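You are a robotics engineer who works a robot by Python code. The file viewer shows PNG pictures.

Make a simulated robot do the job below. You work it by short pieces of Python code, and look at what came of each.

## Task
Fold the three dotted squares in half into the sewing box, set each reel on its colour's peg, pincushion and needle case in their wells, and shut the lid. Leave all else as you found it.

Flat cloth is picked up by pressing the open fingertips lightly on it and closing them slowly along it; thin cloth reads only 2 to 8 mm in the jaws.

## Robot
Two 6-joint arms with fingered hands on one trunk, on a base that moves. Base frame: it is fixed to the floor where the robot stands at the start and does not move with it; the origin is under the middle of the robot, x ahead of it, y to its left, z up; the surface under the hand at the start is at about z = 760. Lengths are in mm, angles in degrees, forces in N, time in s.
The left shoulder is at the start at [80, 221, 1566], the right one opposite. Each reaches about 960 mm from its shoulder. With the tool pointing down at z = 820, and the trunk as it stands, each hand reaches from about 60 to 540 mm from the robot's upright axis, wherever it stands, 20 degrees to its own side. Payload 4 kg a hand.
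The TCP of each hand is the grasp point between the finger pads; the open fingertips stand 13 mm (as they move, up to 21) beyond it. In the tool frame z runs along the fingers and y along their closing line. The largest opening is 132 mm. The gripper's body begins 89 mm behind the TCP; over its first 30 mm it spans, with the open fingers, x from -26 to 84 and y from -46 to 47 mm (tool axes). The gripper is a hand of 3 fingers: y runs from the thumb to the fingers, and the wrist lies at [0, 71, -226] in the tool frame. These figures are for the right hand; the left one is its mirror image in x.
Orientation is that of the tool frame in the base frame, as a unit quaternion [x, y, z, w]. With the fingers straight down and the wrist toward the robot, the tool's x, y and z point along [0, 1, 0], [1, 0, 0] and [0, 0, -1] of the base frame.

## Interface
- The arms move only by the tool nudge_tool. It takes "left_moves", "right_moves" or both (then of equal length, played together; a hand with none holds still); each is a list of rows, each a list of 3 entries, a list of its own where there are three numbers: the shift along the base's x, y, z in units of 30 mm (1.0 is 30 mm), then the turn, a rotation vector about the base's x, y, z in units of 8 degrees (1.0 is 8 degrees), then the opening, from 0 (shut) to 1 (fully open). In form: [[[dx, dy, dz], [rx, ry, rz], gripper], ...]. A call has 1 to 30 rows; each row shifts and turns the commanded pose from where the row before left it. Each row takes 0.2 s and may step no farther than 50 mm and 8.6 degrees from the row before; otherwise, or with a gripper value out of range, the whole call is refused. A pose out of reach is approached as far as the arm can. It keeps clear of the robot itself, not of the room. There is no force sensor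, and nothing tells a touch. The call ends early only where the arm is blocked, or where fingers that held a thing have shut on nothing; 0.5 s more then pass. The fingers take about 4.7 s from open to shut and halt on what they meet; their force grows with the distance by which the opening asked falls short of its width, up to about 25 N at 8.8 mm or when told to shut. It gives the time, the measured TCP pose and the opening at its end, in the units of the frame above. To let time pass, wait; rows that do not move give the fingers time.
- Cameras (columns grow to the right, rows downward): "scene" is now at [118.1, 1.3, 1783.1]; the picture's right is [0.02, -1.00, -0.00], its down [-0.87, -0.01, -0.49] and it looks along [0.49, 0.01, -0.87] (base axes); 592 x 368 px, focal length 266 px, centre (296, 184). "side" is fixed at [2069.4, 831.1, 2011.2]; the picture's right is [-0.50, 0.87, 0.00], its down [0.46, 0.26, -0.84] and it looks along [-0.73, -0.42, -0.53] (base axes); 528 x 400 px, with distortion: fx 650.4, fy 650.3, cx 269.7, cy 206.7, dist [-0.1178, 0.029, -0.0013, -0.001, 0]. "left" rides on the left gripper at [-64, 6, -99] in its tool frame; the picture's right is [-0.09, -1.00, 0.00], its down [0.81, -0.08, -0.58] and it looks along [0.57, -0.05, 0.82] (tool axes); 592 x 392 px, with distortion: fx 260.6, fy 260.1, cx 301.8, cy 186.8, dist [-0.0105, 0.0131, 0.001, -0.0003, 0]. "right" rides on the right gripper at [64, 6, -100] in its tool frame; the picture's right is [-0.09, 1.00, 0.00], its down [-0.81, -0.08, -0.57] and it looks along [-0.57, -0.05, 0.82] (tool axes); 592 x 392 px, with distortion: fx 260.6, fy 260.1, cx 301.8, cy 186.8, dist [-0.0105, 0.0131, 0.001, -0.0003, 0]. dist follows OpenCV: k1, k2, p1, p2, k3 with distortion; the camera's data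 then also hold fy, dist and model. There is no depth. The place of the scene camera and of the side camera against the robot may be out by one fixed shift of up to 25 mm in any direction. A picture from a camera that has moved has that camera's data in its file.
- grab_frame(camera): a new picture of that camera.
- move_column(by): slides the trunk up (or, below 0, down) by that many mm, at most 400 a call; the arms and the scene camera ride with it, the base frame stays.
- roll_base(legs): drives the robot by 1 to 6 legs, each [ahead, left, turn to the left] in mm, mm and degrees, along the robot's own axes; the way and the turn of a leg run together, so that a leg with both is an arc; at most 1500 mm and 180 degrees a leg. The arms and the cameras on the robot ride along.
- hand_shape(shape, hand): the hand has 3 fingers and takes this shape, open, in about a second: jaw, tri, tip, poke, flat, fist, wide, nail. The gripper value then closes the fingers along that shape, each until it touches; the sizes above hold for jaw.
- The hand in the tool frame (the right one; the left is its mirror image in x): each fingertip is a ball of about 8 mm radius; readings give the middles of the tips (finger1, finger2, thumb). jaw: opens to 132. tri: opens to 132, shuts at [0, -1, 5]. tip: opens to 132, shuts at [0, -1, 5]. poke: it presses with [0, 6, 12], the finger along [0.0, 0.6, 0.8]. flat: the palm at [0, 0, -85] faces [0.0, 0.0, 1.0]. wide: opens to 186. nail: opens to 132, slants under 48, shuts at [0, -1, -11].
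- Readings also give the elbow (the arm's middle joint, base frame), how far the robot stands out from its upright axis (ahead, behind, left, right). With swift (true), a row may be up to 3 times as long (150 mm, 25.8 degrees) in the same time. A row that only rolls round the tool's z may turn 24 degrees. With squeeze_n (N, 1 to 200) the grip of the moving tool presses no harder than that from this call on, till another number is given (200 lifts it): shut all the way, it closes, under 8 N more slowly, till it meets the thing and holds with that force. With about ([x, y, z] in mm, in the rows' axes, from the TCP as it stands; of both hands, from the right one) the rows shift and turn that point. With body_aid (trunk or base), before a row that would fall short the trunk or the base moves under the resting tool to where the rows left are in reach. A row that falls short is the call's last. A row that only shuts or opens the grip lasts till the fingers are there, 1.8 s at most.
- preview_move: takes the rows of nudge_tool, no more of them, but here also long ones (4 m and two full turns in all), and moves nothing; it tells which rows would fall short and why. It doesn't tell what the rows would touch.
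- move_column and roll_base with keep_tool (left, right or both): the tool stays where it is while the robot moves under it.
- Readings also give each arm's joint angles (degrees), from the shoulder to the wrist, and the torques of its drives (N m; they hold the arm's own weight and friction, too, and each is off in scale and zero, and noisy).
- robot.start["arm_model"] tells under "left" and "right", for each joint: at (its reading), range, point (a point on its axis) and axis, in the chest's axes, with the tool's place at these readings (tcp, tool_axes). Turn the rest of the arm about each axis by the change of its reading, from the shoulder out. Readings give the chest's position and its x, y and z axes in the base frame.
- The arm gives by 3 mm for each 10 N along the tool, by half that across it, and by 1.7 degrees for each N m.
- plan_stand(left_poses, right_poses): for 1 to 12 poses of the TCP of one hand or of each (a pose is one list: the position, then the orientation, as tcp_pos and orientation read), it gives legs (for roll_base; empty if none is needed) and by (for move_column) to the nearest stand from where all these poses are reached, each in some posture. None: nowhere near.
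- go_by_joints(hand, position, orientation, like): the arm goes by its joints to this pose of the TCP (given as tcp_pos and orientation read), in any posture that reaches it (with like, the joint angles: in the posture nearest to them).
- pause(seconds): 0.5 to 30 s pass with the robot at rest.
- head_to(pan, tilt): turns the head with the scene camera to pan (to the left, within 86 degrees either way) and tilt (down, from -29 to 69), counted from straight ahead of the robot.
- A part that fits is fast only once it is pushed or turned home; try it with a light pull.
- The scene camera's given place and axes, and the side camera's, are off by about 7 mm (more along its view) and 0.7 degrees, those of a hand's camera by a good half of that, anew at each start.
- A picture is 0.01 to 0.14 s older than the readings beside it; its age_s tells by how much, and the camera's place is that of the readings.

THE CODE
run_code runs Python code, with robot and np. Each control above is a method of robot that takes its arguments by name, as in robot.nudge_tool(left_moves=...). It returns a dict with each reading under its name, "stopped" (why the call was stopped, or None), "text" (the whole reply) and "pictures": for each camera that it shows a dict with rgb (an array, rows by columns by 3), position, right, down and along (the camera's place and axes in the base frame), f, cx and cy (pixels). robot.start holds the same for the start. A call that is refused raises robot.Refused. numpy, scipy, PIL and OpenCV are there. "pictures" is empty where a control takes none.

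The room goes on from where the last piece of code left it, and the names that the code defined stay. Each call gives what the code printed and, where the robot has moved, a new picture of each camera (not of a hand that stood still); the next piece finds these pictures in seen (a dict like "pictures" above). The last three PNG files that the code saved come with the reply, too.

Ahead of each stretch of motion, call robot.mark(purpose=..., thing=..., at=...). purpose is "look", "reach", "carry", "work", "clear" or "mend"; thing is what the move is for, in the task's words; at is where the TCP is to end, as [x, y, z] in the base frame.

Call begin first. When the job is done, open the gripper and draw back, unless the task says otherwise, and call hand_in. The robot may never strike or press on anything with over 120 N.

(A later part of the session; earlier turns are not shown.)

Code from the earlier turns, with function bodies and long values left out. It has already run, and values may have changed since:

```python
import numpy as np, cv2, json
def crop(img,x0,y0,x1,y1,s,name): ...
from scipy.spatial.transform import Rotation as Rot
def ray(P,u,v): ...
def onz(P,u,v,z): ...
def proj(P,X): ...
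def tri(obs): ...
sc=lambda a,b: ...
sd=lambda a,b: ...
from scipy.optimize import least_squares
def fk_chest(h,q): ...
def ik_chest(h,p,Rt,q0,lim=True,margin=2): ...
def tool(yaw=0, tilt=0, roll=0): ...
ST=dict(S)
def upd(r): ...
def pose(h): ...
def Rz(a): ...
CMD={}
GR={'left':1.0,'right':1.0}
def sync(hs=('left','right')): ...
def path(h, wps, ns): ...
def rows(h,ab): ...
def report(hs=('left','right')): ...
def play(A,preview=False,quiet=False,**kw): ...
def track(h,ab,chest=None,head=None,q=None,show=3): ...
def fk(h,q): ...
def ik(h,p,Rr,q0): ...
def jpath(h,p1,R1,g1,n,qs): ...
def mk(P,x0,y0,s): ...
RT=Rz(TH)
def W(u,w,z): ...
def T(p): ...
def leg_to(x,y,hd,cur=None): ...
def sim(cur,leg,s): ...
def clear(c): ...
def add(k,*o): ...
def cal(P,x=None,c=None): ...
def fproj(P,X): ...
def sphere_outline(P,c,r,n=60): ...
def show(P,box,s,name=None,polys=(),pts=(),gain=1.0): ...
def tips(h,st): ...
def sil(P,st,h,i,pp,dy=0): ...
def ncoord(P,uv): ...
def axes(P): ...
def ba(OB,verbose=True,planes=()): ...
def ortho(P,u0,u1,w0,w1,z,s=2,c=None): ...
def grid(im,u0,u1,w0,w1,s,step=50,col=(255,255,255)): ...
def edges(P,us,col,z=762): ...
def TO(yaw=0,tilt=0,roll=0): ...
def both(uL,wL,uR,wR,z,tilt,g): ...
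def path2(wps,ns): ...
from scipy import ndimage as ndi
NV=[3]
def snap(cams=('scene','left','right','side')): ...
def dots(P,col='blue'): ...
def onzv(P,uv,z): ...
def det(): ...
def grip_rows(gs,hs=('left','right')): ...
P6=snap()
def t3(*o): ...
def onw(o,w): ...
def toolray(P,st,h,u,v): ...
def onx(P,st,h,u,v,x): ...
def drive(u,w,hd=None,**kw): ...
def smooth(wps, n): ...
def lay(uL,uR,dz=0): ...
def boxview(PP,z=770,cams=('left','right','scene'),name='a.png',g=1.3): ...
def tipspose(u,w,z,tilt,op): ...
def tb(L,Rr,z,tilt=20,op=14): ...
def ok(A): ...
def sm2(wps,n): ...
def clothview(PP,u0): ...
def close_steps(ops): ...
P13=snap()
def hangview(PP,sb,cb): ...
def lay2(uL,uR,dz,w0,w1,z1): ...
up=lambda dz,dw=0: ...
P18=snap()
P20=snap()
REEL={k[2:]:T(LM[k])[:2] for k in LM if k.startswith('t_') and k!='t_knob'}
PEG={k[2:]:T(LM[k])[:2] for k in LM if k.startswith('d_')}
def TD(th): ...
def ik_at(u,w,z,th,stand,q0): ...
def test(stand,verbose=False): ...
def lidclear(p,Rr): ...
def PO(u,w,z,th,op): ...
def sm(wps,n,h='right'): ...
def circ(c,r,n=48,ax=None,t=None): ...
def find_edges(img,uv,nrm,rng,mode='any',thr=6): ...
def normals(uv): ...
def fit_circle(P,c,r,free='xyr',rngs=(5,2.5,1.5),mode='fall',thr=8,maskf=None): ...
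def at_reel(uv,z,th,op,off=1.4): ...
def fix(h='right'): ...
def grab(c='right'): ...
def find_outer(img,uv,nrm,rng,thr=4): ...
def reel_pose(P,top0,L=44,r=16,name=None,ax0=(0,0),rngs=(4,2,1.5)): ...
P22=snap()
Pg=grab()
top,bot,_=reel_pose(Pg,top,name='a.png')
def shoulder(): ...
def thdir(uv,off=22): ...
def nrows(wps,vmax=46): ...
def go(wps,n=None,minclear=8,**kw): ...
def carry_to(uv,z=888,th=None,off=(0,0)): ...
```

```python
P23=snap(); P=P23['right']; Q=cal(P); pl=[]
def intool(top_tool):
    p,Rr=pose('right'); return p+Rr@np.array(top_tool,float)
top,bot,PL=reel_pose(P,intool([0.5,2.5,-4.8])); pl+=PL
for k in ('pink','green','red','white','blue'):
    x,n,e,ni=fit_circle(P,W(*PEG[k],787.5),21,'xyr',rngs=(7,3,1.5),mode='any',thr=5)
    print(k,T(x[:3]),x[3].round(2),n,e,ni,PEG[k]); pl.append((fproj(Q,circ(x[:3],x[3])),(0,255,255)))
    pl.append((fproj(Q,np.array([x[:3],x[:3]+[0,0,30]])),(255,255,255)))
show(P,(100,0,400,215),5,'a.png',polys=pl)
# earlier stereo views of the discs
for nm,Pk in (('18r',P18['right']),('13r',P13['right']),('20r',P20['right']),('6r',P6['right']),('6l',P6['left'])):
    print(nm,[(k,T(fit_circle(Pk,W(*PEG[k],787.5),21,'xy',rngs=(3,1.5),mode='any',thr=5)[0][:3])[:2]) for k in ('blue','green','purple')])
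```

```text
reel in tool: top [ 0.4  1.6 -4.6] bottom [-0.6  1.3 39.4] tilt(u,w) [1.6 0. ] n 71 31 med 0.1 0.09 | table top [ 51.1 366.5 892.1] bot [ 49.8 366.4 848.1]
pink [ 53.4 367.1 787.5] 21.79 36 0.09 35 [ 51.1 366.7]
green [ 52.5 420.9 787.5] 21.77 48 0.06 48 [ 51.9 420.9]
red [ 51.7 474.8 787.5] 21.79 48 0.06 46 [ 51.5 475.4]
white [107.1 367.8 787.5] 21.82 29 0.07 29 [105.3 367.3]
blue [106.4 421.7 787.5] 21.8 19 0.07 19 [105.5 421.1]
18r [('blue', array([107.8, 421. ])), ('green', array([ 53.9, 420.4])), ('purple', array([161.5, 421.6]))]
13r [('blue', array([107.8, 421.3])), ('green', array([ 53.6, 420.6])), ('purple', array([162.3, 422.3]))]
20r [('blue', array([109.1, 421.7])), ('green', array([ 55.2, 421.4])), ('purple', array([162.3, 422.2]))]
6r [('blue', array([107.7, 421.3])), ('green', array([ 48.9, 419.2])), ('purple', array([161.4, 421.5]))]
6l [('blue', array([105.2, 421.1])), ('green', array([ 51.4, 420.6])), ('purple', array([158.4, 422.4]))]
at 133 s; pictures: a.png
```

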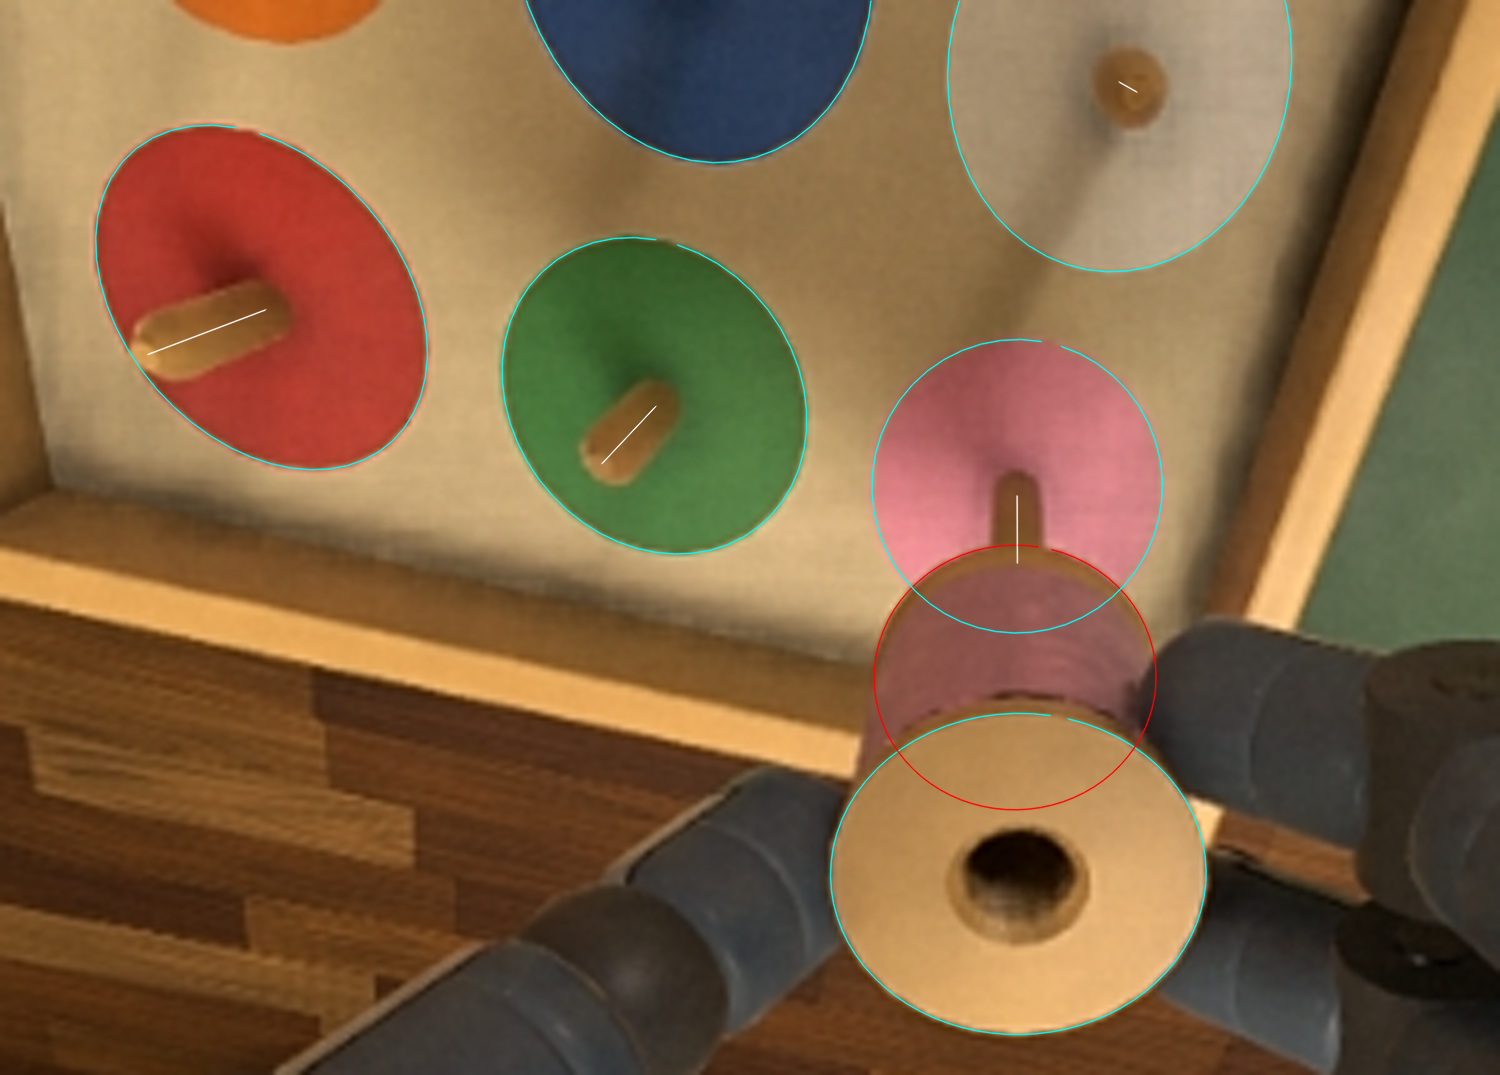

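```python
ga=np.radians(0.85); e1=np.array([np.cos(ga),np.sin(ga)]); e2=np.array([-np.sin(ga),np.cos(ga)])
ORDER=['pink','white','black','green','blue','purple','red','orange','yellow']
for i,k in enumerate(ORDER): PEG[k]=np.array([53.25,367.0])+54*(i%3)*e1+54*(i//3)*e2
ZD=787.1
def align(top,bot,target,k=1.0):
    # pose that stands the held thing upright with its bottom at target
    ax=(top-bot)/np.linalg.norm(top-bot); rv=np.cross(ax,[0,0,1.])*k; dR=Rot.from_rotvec(rv).as_matrix()
    p,Rr=pose('right'); pn=target+dR@(p-bot)
    return (CMD['right'][0]+(pn-p),dR@CMD['right'][1],0)
tg=align(top,bot,W(*PEG['pink'],826))
r=play({'right':path('right',[tg],[3])})
P=grab(); top,bot,PL=reel_pose(P,intool([0.4,1.6,-4.6]))
def disc(P,k,free='xy',r=21.85):
    x,n,e,ni=fit_circle(P,W(*PEG[k],ZD),r,free,rngs=(4,2,1.5),mode='any',thr=4,maskf=MASK)
    print('disc',k,T(x[:3]),x[3].round(2),n,e,ni,'vs',PEG[k]); return x
def mask_for(P,top,bot):
    Q=cal(P); hull=cv2.convexHull(np.vstack([fproj(Q,circ(top,17.5)),fproj(Q,circ(bot,17.5))]).astype(np.float32))
    return lambda uv:np.array([cv2.pointPolygonTest(hull,(float(a),float(b)),False)<0 for a,b in uv])
MASK=mask_for(P,top,bot)
for k in ('pink','green','red'):
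    x=disc(P,k); PL.append((fproj(cal(P),circ(x[:3],x[3])),(0,255,255)))
x=disc(P,'green','xyz')
show(P,(150,20,400,220),5,'a.png',polys=PL)
```

```text
right tcp [547.9 -98.4 865.1] err [-0.3  0.1 -0.8] rot [-0.   0.2  0.2] open 24.3 q [  -2.5   37.7    0.    78.7  -16.5  -80.2 -158.5]
reel in tool: top [ 0.7  1.6 -4.6] bottom [-0.3  1.2 39.4] tilt(u,w) [ 0. -0.] n 72 31 med 0.12 0.05 | table top [ 53.6 367.4 869.7] bot [ 53.6 367.4 825.7]
disc pink [ 53.3 367.1 787.1] 21.85 29 0.09 29 vs [ 53.2 367. ]
disc green [ 52.4 421.  787.1] 21.85 48 0.07 48 vs [ 52.4 421. ]
disc red [ 51.6 475.  787.1] 21.85 48 0.06 47 vs [ 51.6 475. ]
disc green [ 52.4 421.1 787. ] 21.85 48 0.07 48 vs [ 52.4 421. ]
at 134 s; pictures: scene, right, side, a.png
```

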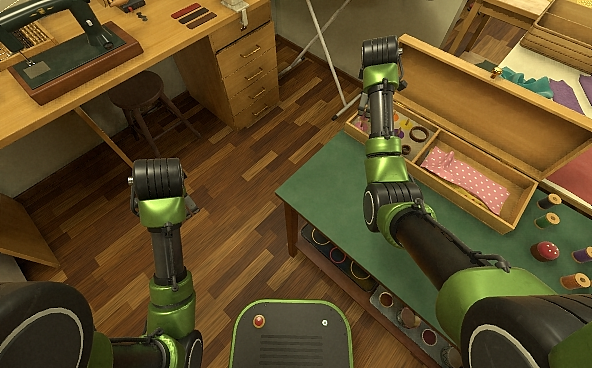

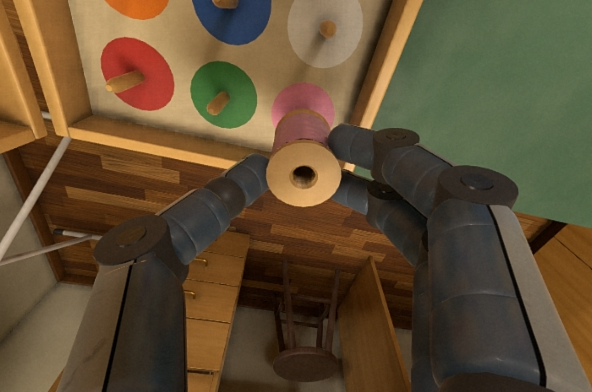

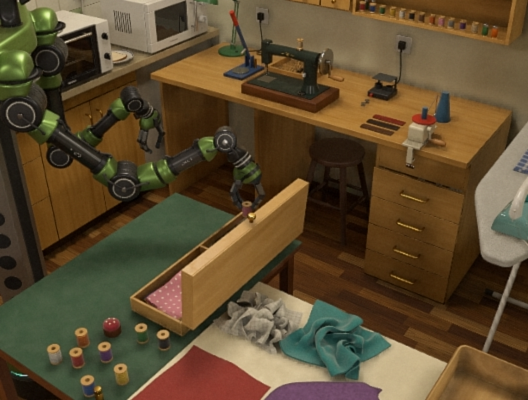

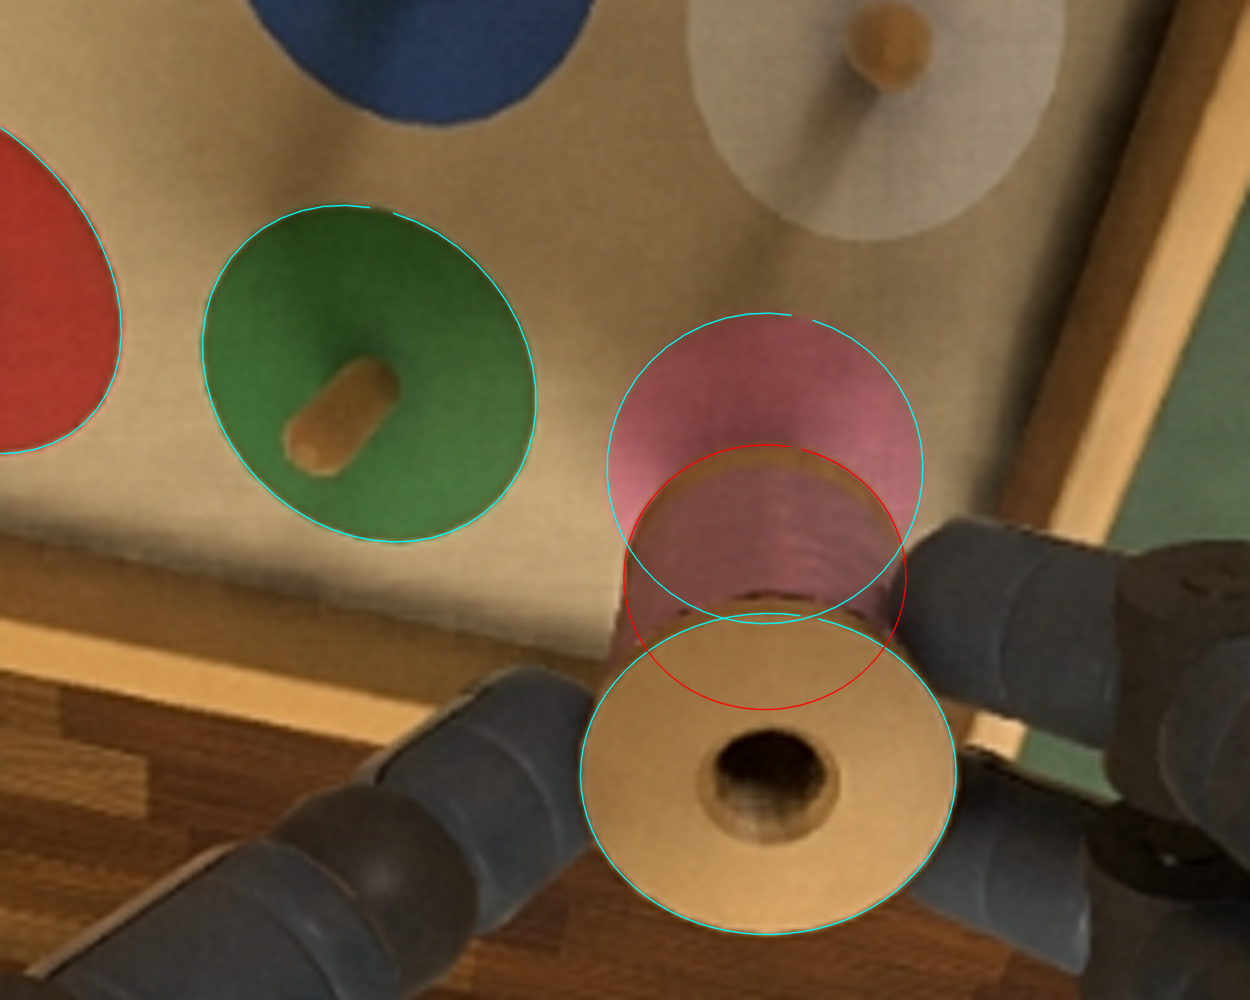

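```python
tg=align(top,bot,W(*PEG['pink'],788.0),0)
mid=(tg[0]+[0,0,25],tg[1],0)
r=play({'right':path('right',[mid,tg],[2,3])})
P=grab(); top,bot,PL=reel_pose(P,intool([0.7,1.6,-4.6])); print(ST['right_joint torques'])
```

```text
right tcp [547.6 -98.7 827.7] err [-0.2  0.2 -0.5] rot [-0.   0.2  0.2] open 24.3 q [  -2.5   35.8    0.    75.5  -16.8  -75.3 -157.1]
reel in tool: top [ 0.5  1.6 -4.6] bottom [-0.5  1.1 39.4] tilt(u,w) [ 0.1 -0.1] n 71 31 med 0.13 0.09 | table top [ 53.2 367.  832.3] bot [ 53.1 367.1 788.3]
[0.08, 15.87, -0.26, 7.44, -0.13, 0.25, 0.0]
at 135 s; pictures: scene, right, side
```

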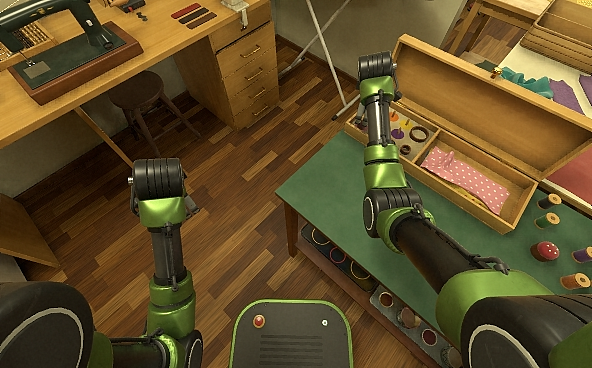

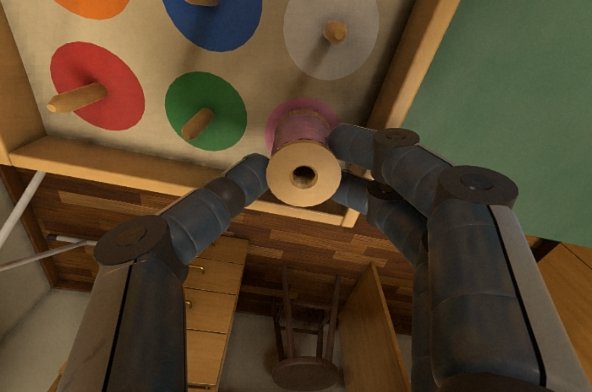

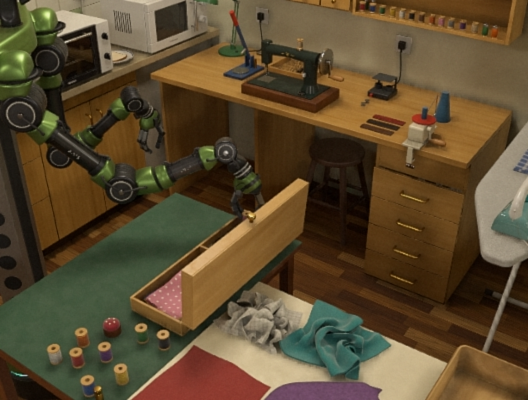

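```python
def release(k,op=34):
    robot.mark(purpose='clear',thing=k+' reel',at=(CMD['right'][0]+[0,0,35]).tolist())
    r=play(grip_rows([op/132],['right']),quiet=True)
    P=grab(); t,b,_=reel_pose(P,W(*PEG[k],ZD+44)); print(k,'seated offset',T(b)-[*PEG[k],ZD]); return P
def fetch(uv,name,th=None,z=836,op=46):
    robot.mark(purpose='reach',thing=name,at=W(uv[0],uv[1],801.5).tolist())
    p=T(CMD['right'][0]); R0=CMD['right'][1]; th=thdir(uv) if th is None else th; g0=GR['right']
    v1=(p[0]+70,min(p[1]-14,430)); v2=(400,min(400,(p[1]+uv[1])/2)); v3=(min(uv[0]-45,630),min(uv[1]-18,435))
    wps=[(W(p[0],p[1],p[2]+22),R0,g0),(W(p[0]+8,p[1]-4,866),R0,g0),PO(*v1,876,thdir(v1,24),38),PO(*v2,876,thdir(v2,25),op),PO(*v3,868,thdir(v3,25),op),at_reel(uv,z+14,th,op),at_reel(uv,z,th,op)]
    return go(wps)
release('pink')
r=fetch(REEL['white'],'white reel')
```

```text
reel in tool: top [ 1.2  1.6 -3.2] bottom [ 0.3  1.2 40.7] tilt(u,w) [-0.2 -0.1] n 67 31 med 0.08 0.21 | table top [ 53.8 367.1 830.9] bot [ 53.9 367.1 786.9]
pink seated offset [ 0.7  0.1 -0.2]
rows 23 lid 96
right tcp [1306.  -229.7  835.4] err [-0.5 -0.1 -0.6] rot [-0.1 -0.1  0.1] open 44.1 q [  77.2   21.2    0.   101.   -15.7  -85.  -159.2]
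at 142 s; pictures: scene, right, side
```

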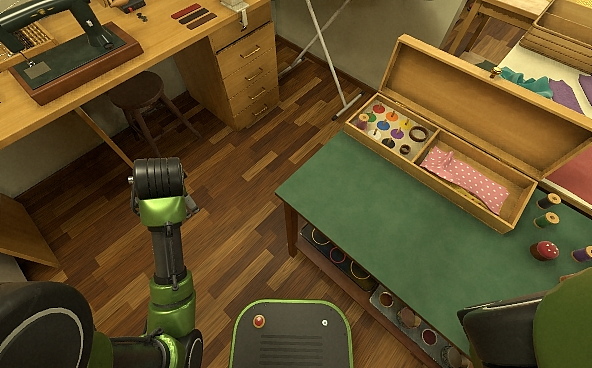

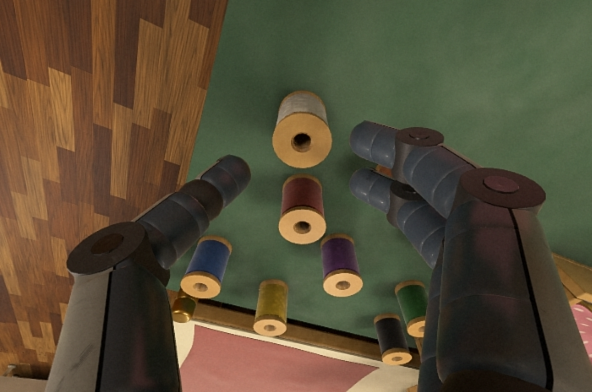

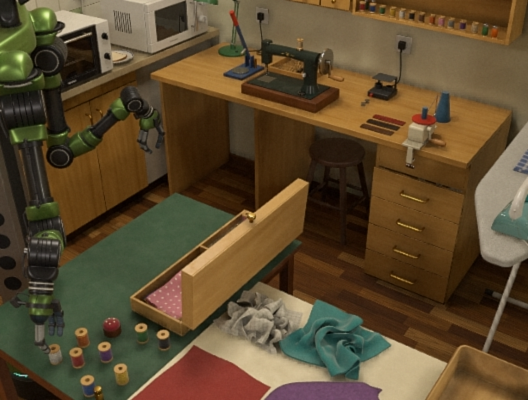

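```python
def pick(k):
    P=grab(); t,b,_=reel_pose(P,W(*REEL[k],804.7)); REEL[k]=T(t)[:2]
    assert abs(t[2]-804.7)<2
    p,Rr=pose('right'); tgt=np.r_[t[:2],801.2]-1.4*Rr[:,1]; c=CMD['right'][0]+(tgt-p)
    A={'right':path('right',[(c+[0,0,14],None,None),(c,None,None),(c,None,0)],[2,2,1])}
    r=play(A,squeeze_n=8,quiet=True); print('open',ST['right_opening'])
    assert 20<ST['right_opening']<30
    P=grab(); t,b,_=reel_pose(P,t); return P
def carry(k):
    uv=PEG[k]; robot.mark(purpose='carry',thing=k+' reel',at=W(*uv,828).tolist())
    p=T(CMD['right'][0]); R0=CMD['right'][1]; th=thdir(uv)
    v1=(min(p[0]-60,620) if p[1]>440 else p[0]-60,min(p[1]-(10 if p[1]>440 else 0),432)); 
    if p[1]>440 and p[0]<660: v1=(p[0]-18,445)
    v2=(380,min(405,(v1[1]+uv[1])/2))
    wps=[(W(p[0],p[1],p[2]+25),R0,0),(W(p[0]-3,p[1]-3,866),R0,0),PO(*v1,890,thdir(v1,25),0),PO(*v2,900,thdir(v2,25),0),PO(uv[0]+50,uv[1]-14,899,th-4,0),at_reel(uv+[1,0],884,th,0),at_reel(uv+[1,0],868,th,0)]
    r=go(wps,minclear=-20 if uv[1]>450 else 8); return look(k)
def look(k,name='a.png'):
    global top,bot,MASK,PEGNOW
    P=grab(); top,bot,PL=reel_pose(P,intool([0.4,1.6,-4.6])); MASK=mask_for(P,top,bot)
    x=disc(P,k); PL.append((fproj(cal(P),circ(x[:3],x[3])),(0,255,255))); PEGNOW=T(x[:3])[:2]
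    show(P,(170,20,420,220),4,name,polys=PL,gain=1.3); print('bore off by',T(bot)[:2]-PEGNOW)
pick('white'); carry('white')
```

```text
reel in tool: top [ 0.5  1.2 30.6] bottom [ 0.3  1.1 74.6] tilt(u,w) [-0.  -0.2] n 71 30 med 0.09 0.08 | table top [819.2 312.2 804.8] bot [819.3 312.4 760.8]
open 23.6
reel in tool: top [-0.3  2.6 -4.2] bottom [ 0.   0.9 39.7] tilt(u,w) [-2.3 -0.7] n 72 30 med 0.07 0.1 | table top [817.7 312.  805.5] bot [819.5 312.6 761.6]
rows 23 lid 96
right tcp [ 601.7 -103.6  867.9] err [-1.3 -0.2 -0.1] rot [0.3 0.1 0. ] open 24.7 q [   1.5   32.     0.    89.2  -15.7  -83.5 -158.9]
reel in tool: top [-0.3  2.1 -4.6] bottom [-0.7  0.5 39.4] tilt(u,w) [ 1.2 -2.2] n 68 30 med 0.09 0.08 | table top [106.9 366.7 872.5] bot [105.9 368.4 828.5]
disc white [107.3 367.9 787.1] 21.85 31 0.09 31 vs [107.2 367.8]
bore off by [-1.4  0.4]
at 150 s; pictures: scene, right, side, a.png
```

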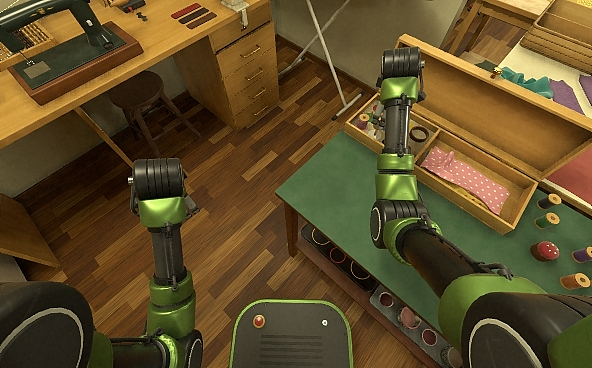

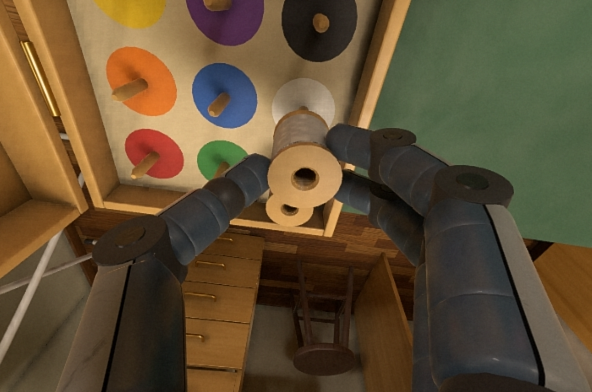

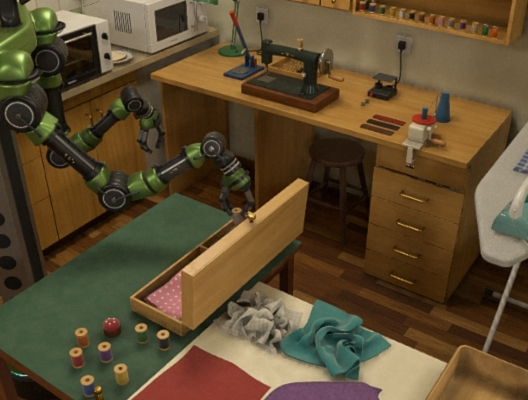

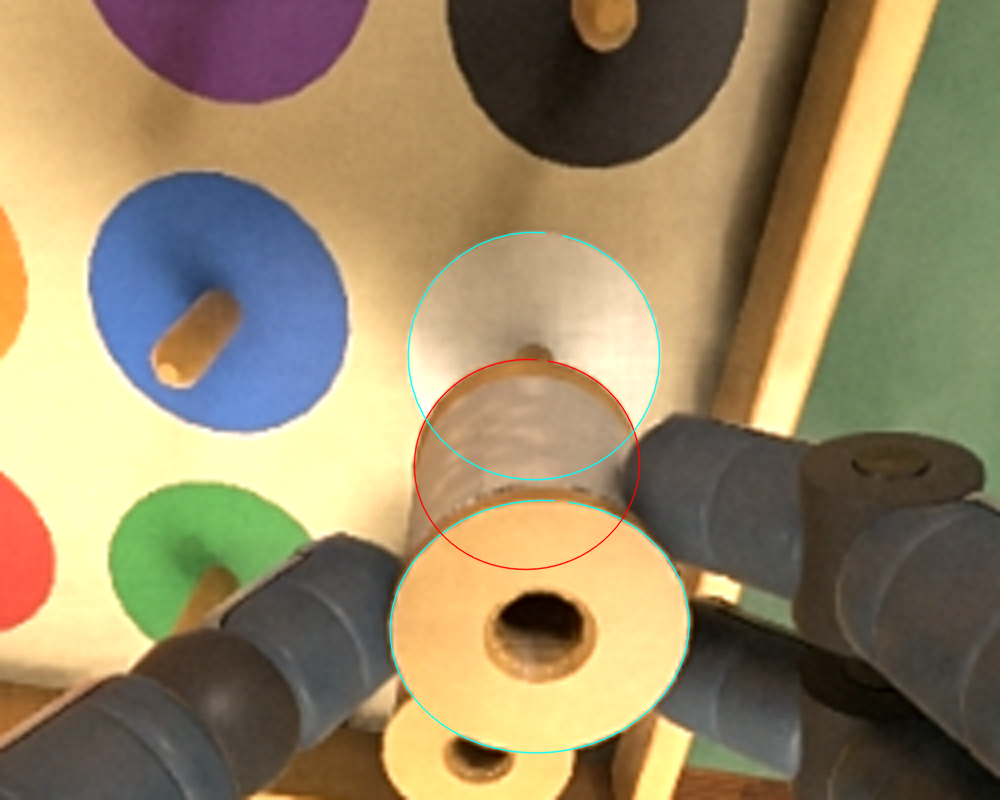

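```python
def insert(k,zb=788.3):
    global top,bot
    a=align(top,bot,W(*PEGNOW,824)); b=(a[0]-[0,0,11],a[1],0); c=(a[0]-[0,0,824-zb],a[1],0)
    A={'right':path('right',[a,b,c],[2,2,3])}; assert ok(A)
    r=play(A)
    P=grab(); top,bot,_=reel_pose(P,intool([0.4,1.6,-4.6]))
    assert bot[2]<zb+2.5 and np.linalg.norm(T(bot)[:2]-PEGNOW)<2.5
insert('white'); release('white'); r=fetch(REEL['black'],'black reel',th=-36)
```

```text
right tcp [ 603.5 -102.4  827.1] err [-0.1 -0.1 -0.7] rot [0.1 0.3 0. ] open 24.7 q [   2.    31.3    0.    83.6  -14.9  -80.  -158.1]
reel in tool: top [-0.3  2.1 -4.7] bottom [-0.7  0.7 39.3] tilt(u,w) [0.2 0.4] n 72 30 med 0.1 0.08 | table top [108.5 368.2 831.9] bot [108.4 367.9 787.9]
reel in tool: top [-0.7  2.7 -3.4] bottom [-0.9  1.  40.6] tilt(u,w) [-0. -0.] n 71 31 med 0.08 0.11 | table top [108.3 367.6 830.8] bot [108.3 367.6 786.8]
white seated offset [ 1.1 -0.2 -0.3]
rows 17 lid 10
right tcp [1120.   -14.9  834.8] err [-0.5 -0.2 -1.2] rot [0.  0.1 0.4] open 44.3 q [  51.2   34.4    0.    79.2  -16.9  -77.  -155.3]
at 158 s; pictures: scene, right, side
```

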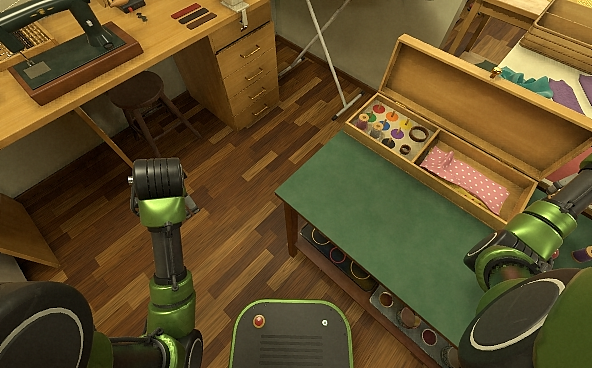

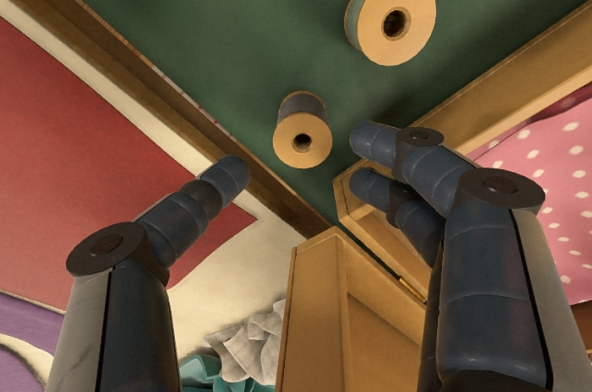

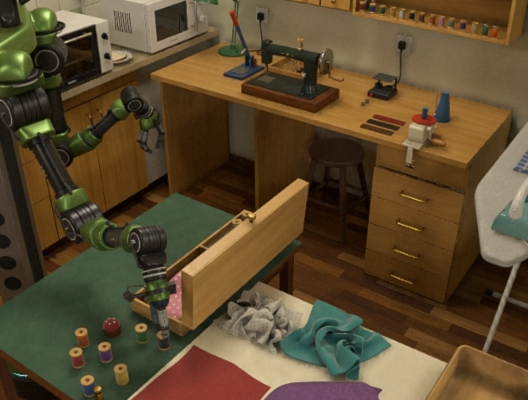

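```python
print(lidclear(*at_reel(REEL['black'],801,-36,46)[:2]))
pick('black'); carry('black')
```

```text
8.539801792400858
reel in tool: top [ 0.6  1.2 29.9] bottom [ 0.4  1.  73.9] tilt(u,w) [ 0.2 -0.3] n 72 30 med 0.11 0.12 | table top [613.2 507.3 804.9] bot [613.1 507.5 760.9]
open 22.5
reel in tool: top [-0.3  2.3 -4. ] bottom [-0.8  1.1 40. ] tilt(u,w) [-0.2 -1.7] n 72 30 med 0.09 0.08 | table top [612.5 506.5 805.5] bot [612.7 507.8 761.5]
rows 18 lid 10
right tcp [ 656.5 -108.   867.6] err [-0.4 -0.1 -0.4] rot [ 0.3 -0.1  0.2] open 22.9 q [   5.7   27.8    0.    96.3  -15.6  -86.5 -160. ]
reel in tool: top [-0.4  1.8 -4.2] bottom [-0.9  1.1 39.8] tilt(u,w) [ 0.8 -1.1] n 68 30 med 0.08 0.11 | table top [161.6 368.  871.8] bot [161.  368.9 827.8]
disc black [161.1 368.6 787.1] 21.85 30 0.08 30 vs [161.2 368.6]
bore off by [-0.1  0.2]
at 165 s; pictures: scene, right, side, a.png
```

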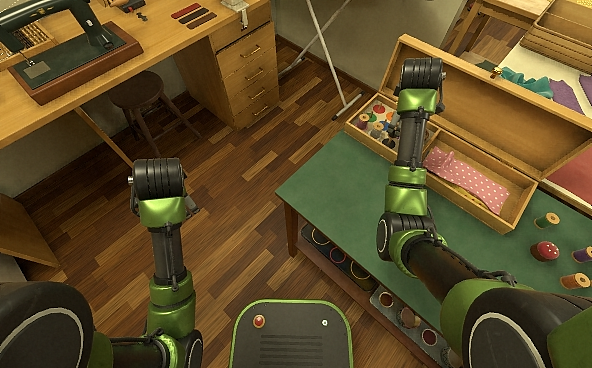

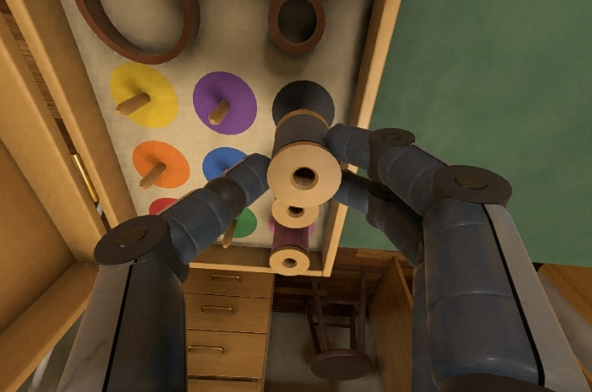

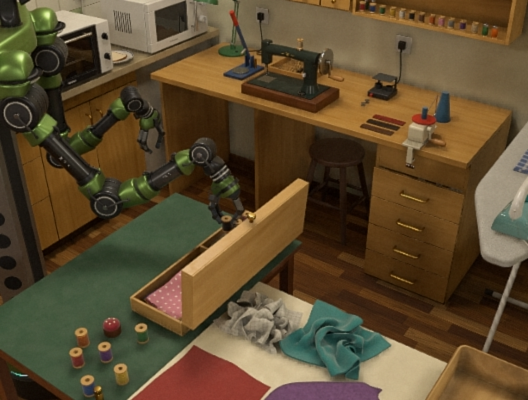

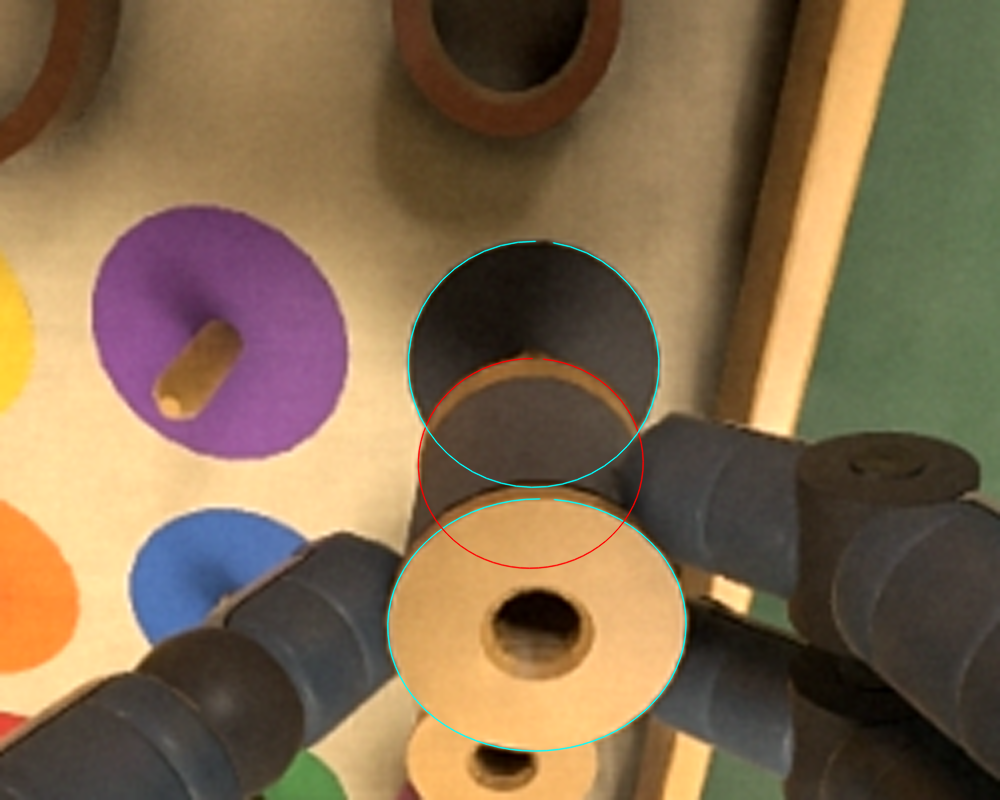

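```python
def align(top,bot,target,k=1.0):
    ax=(top-bot)/np.linalg.norm(top-bot); rv=np.cross(ax,[0,0,1.])*k; dR=Rot.from_rotvec(rv).as_matrix()
    p,Rr=pose('right'); pn=target+dR@(p-bot); e=p-CMD['right'][0]
    return (pn-np.array([.3*e[0]-.15,.3*e[1],e[2]]),dR@CMD['right'][1],0)
PW1=grab()
insert('black'); PW2=release('black'); r=fetch(REEL['green'],'green reel'); pick('green'); carry('green')
```

```text
right tcp [ 656.  -107.6  827.8] err [-0.4 -0.2 -0.7] rot [0.2 0.3 0.2] open 22.9 q [   5.8   26.1    0.    92.1  -15.4  -82.  -158.7]
reel in tool: top [-0.4  1.8 -4.2] bottom [-0.8  1.  39.8] tilt(u,w) [0.2 0.2] n 72 30 med 0.07 0.06 | table top [161.  368.5 832. ] bot [160.8 368.4 788. ]
reel in tool: top [-0.4  1.7 -2.6] bottom [-0.6  1.  41.4] tilt(u,w) [-0.  -0.1] n 70 30 med 0.08 0.07 | table top [160.9 368.5 830.8] bot [161.  368.5 786.8]
black seated offset [-0.3 -0.1 -0.3]
rows 15 lid 54
right tcp [1129.3  -80.6  835.1] err [ 0.4  0.8 -0.9] rot [ 0.1 -0.1  0.3] open 44.3 q [  53.9   25.5    0.    94.1  -15.5  -82.2 -158.9]
reel in tool: top [ 0.6  1.8 30.3] bottom [ 0.4  1.9 74.3] tilt(u,w) [ 0.2 -0.1] n 72 30 med 0.07 0.06 | table top [628.8 442.4 804.8] bot [628.7 442.4 760.8]
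open 23.0
reel in tool: top [-0.8  1.1 -3.6] bottom [-1.4  0.1 40.4] tilt(u,w) [-0.2 -1.5] n 72 30 med 0.11 0.05 | table top [627.9 442.3 805.4] bot [628.  443.5 761.4]
rows 19 lid 41
right tcp [552.9 -45.1 867.7] err [-0.8 -0.1 -0.3] rot [0.2 0.1 0.2] open 22.7 q [   1.    43.8    0.    67.9  -15.8  -74.4 -156.8]
reel in tool: top [-0.8  0.9 -3.6] bottom [-1.5  0.3 40.4] tilt(u,w) [ 1.4 -0.7] n 72 30 med 0.07 0.11 | table top [ 51.8 421.  871.3] bot [ 50.7 421.6 827.3]
disc green [ 52.3 421.2 787.1] 21.85 30 0.04 30 vs [ 52.4 421. ]
bore off by [-1.6  0.4]
at 180 s; pictures: scene, right, side, a.png
```

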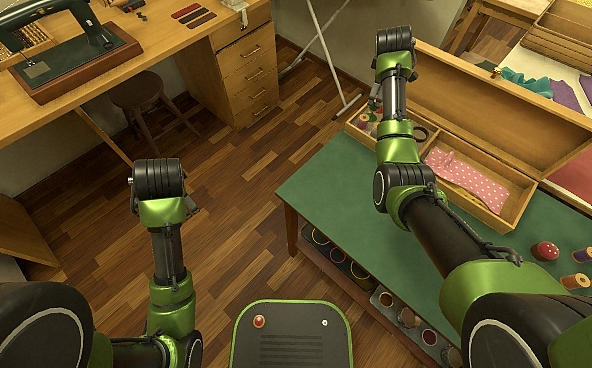

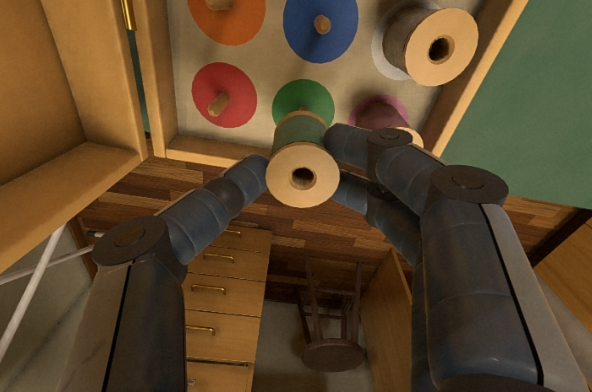

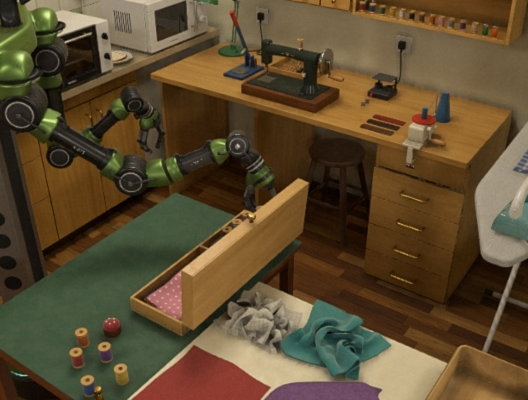

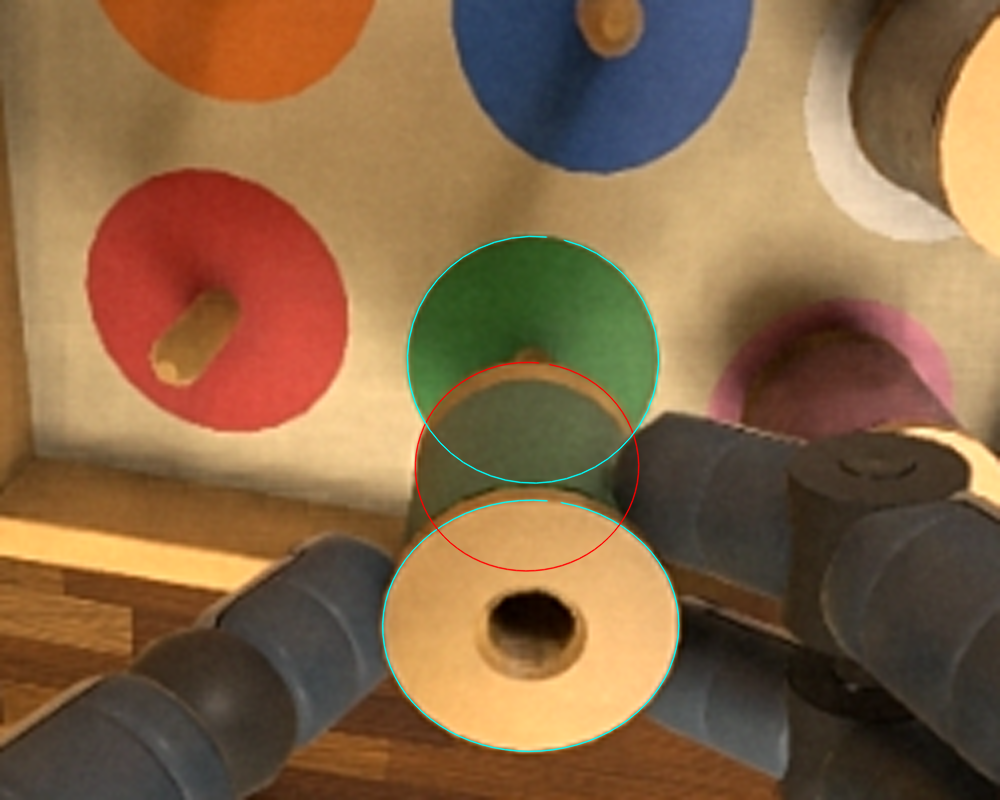

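```python
insert('green',792.5); release('green',32); r=fetch(REEL['blue'],'blue reel')
```

```text
right tcp [553.4 -44.5 833.4] err [-0.5  0.5  0.2] rot [0.1 0.2 0.2] open 22.7 q [   0.9   43.6    0.    62.6  -16.6  -70.6 -155.7]
reel in tool: top [-0.8  1.  -3.4] bottom [-1.4  0.5 40.6] tilt(u,w) [-0.2  0.1] n 66 30 med 0.1 0.05 | table top [ 52.1 421.6 836.8] bot [ 52.3 421.6 792.8]
reel in tool: top [-0.8  1.   2.3] bottom [-1.6  0.2 46.2] tilt(u,w) [ 0.  -0.1] n 64 30 med 0.1 0.04 | table top [ 52.2 421.6 830.6] bot [ 52.1 421.7 786.6]
green seated offset [-0.3  0.7 -0.5]
rows 24 lid 41
right tcp [1342.4  -77.8  835.9] err [-0.4  0.7 -0.1] rot [0.  0.  0.2] open 44.6 q [  71.3   42.4    0.    65.1  -16.1  -70.6 -155.7]
at 189 s; pictures: scene, right, side
```

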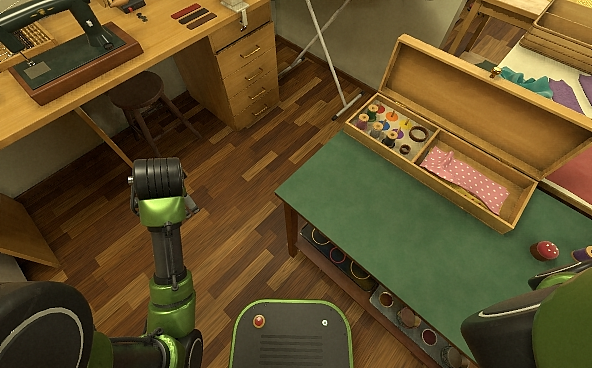

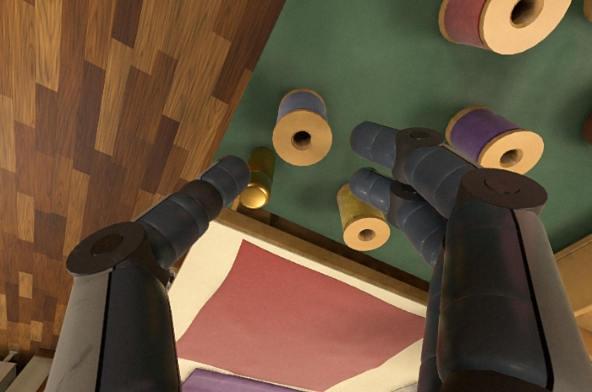

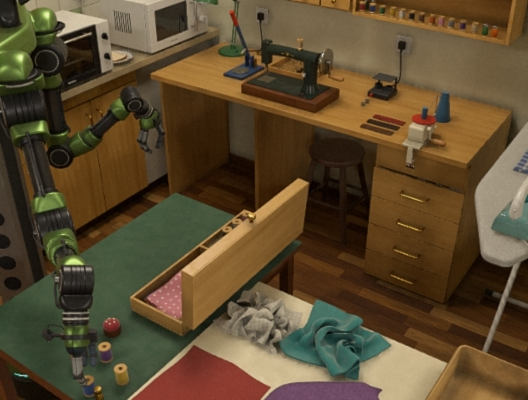

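```python
PN1=snap()['right']
pick('blue'); PN2=grab(); carry('blue')
```

```text
reel in tool: top [ 1.6  1.2 31. ] bottom [ 1.5  1.1 75. ] tilt(u,w) [-0.  -0.2] n 72 31 med 0.07 0.07 | table top [841.1 466.1 804.9] bot [841.1 466.2 760.9]
open 23.6
reel in tool: top [-0.3  3.5 -4.7] bottom [-0.5  1.1 39.2] tilt(u,w) [-2.3 -2.1] n 72 30 med 0.06 0.08 | table top [839.5 464.8 805.6] bot [841.2 466.4 761.7]
rows 25 lid 41
right tcp [607.  -49.8 867.8] err [-0.6 -0.2 -0.2] rot [0.1 0.  0.3] open 23.2 q [   4.6   38.6    0.    77.5  -15.4  -78.7 -158.2]
reel in tool: top [-0.3  1.5 -4.9] bottom [-0.4  1.3 39.1] tilt(u,w) [ 0.2 -0.3] n 64 30 med 0.11 0.09 | table top [106.6 421.3 872.7] bot [106.4 421.6 828.7]
disc blue [106.4 421.9 787.1] 21.85 30 0.06 30 vs [106.4 421.8]
bore off by [ 0.  -0.4]
at 198 s; pictures: scene, right, side, a.png
```

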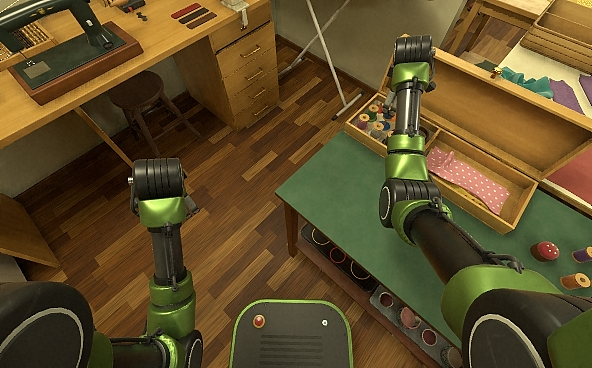

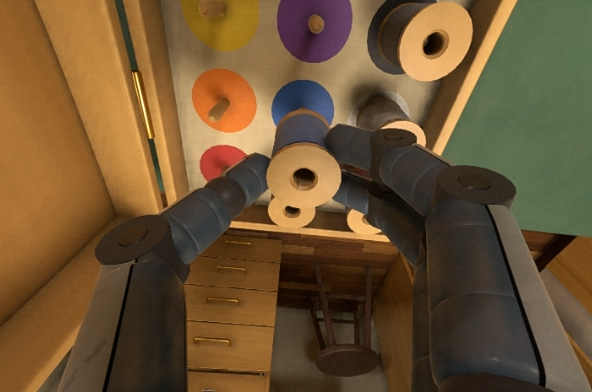

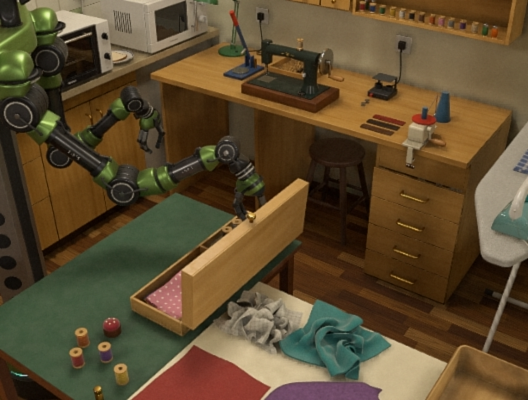

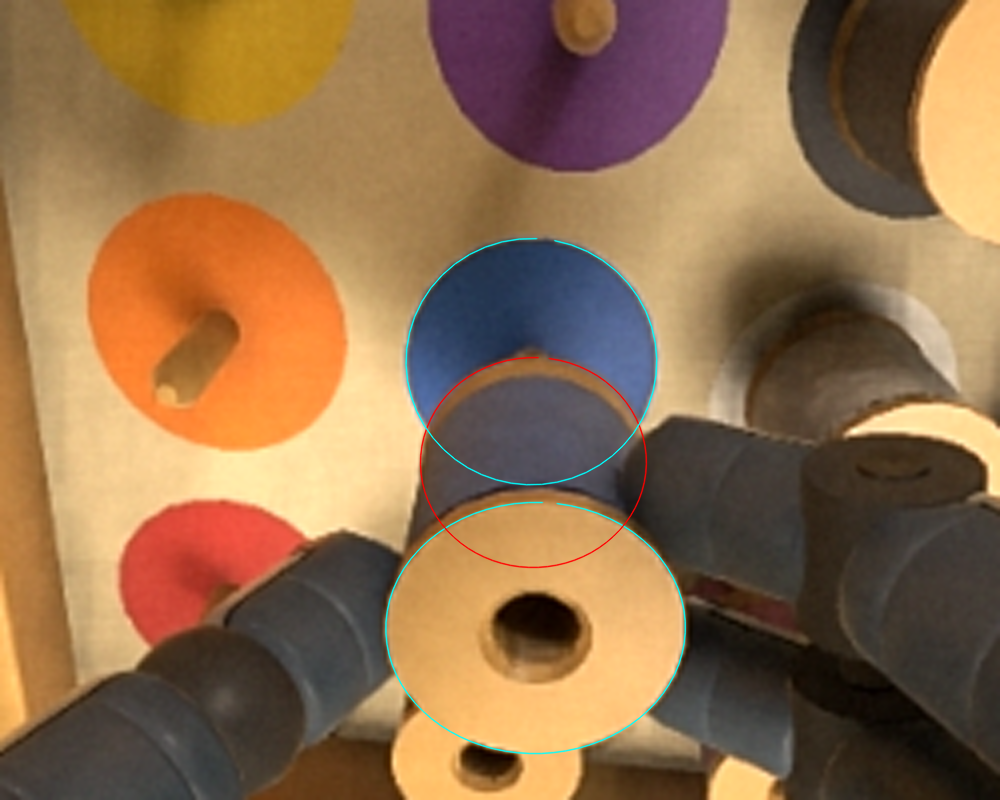

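```python
insert('blue',792.5); release('blue',32); r=fetch(REEL['purple'],'purple reel'); pick('purple'); carry('purple')
```

```text
right tcp [607.  -48.5 831.8] err [-0.2  0.6 -0. ] rot [0.3 0.2 0.3] open 23.2 q [   4.7   37.1    0.    74.   -15.7  -74.  -156.9]
reel in tool: top [-0.3  1.6 -4.9] bottom [-0.3  1.4 39.1] tilt(u,w) [ 0.1 -0.2] n 72 30 med 0.09 0.06 | table top [106.5 422.5 836.7] bot [106.4 422.7 792.7]
reel in tool: top [-0.3  0.9  1.2] bottom [-0.4  0.8 45.2] tilt(u,w) [ 0.  -0.1] n 66 30 med 0.13 0.06 | table top [106.4 423.1 830.7] bot [106.4 423.2 786.7]
blue seated offset [-0.1  1.4 -0.4]
rows 19 lid 40
right tcp [1233.7 -118.8  835.6] err [ 0.   0.2 -0.4] rot [0.  0.  0.2] open 45.7 q [  64.9   27.2    0.    91.5  -15.4  -81.4 -158.5]
reel in tool: top [ 0.7  2.6 30.7] bottom [ 0.5  2.5 74.7] tilt(u,w) [ 0.  -0.2] n 72 30 med 0.09 0.09 | table top [735.5 414.2 804.9] bot [735.5 414.4 760.9]
open 24.8
reel in tool: top [ 2.1  3.  -4.2] bottom [ 1.4  0.3 39.7] tilt(u,w) [-2.  -3.2] n 72 30 med 0.11 0.09 | table top [734.7 411.4 805.7] bot [736.2 413.8 761.8]
rows 19 lid 40
right tcp [660.7 -53.4 867.8] err [-0.8  0.7 -0.2] rot [0.1 0.  0.3] open 24.5 q [   8.7   34.4    0.    84.9  -15.3  -82.  -159. ]
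reel in tool: top [ 2.   1.8 -4. ] bottom [ 1.8  0.  40. ] tilt(u,w) [ 0.6 -2.3] n 67 30 med 0.12 0.09 | table top [162.6 423.2 871.8] bot [162.1 424.9 827.8]
disc purple [160.4 422.9 787.1] 21.85 29 0.08 29 vs [160.4 422.6]
bore off by [1.7 2. ]
at 213 s; pictures: scene, right, side, a.png
```

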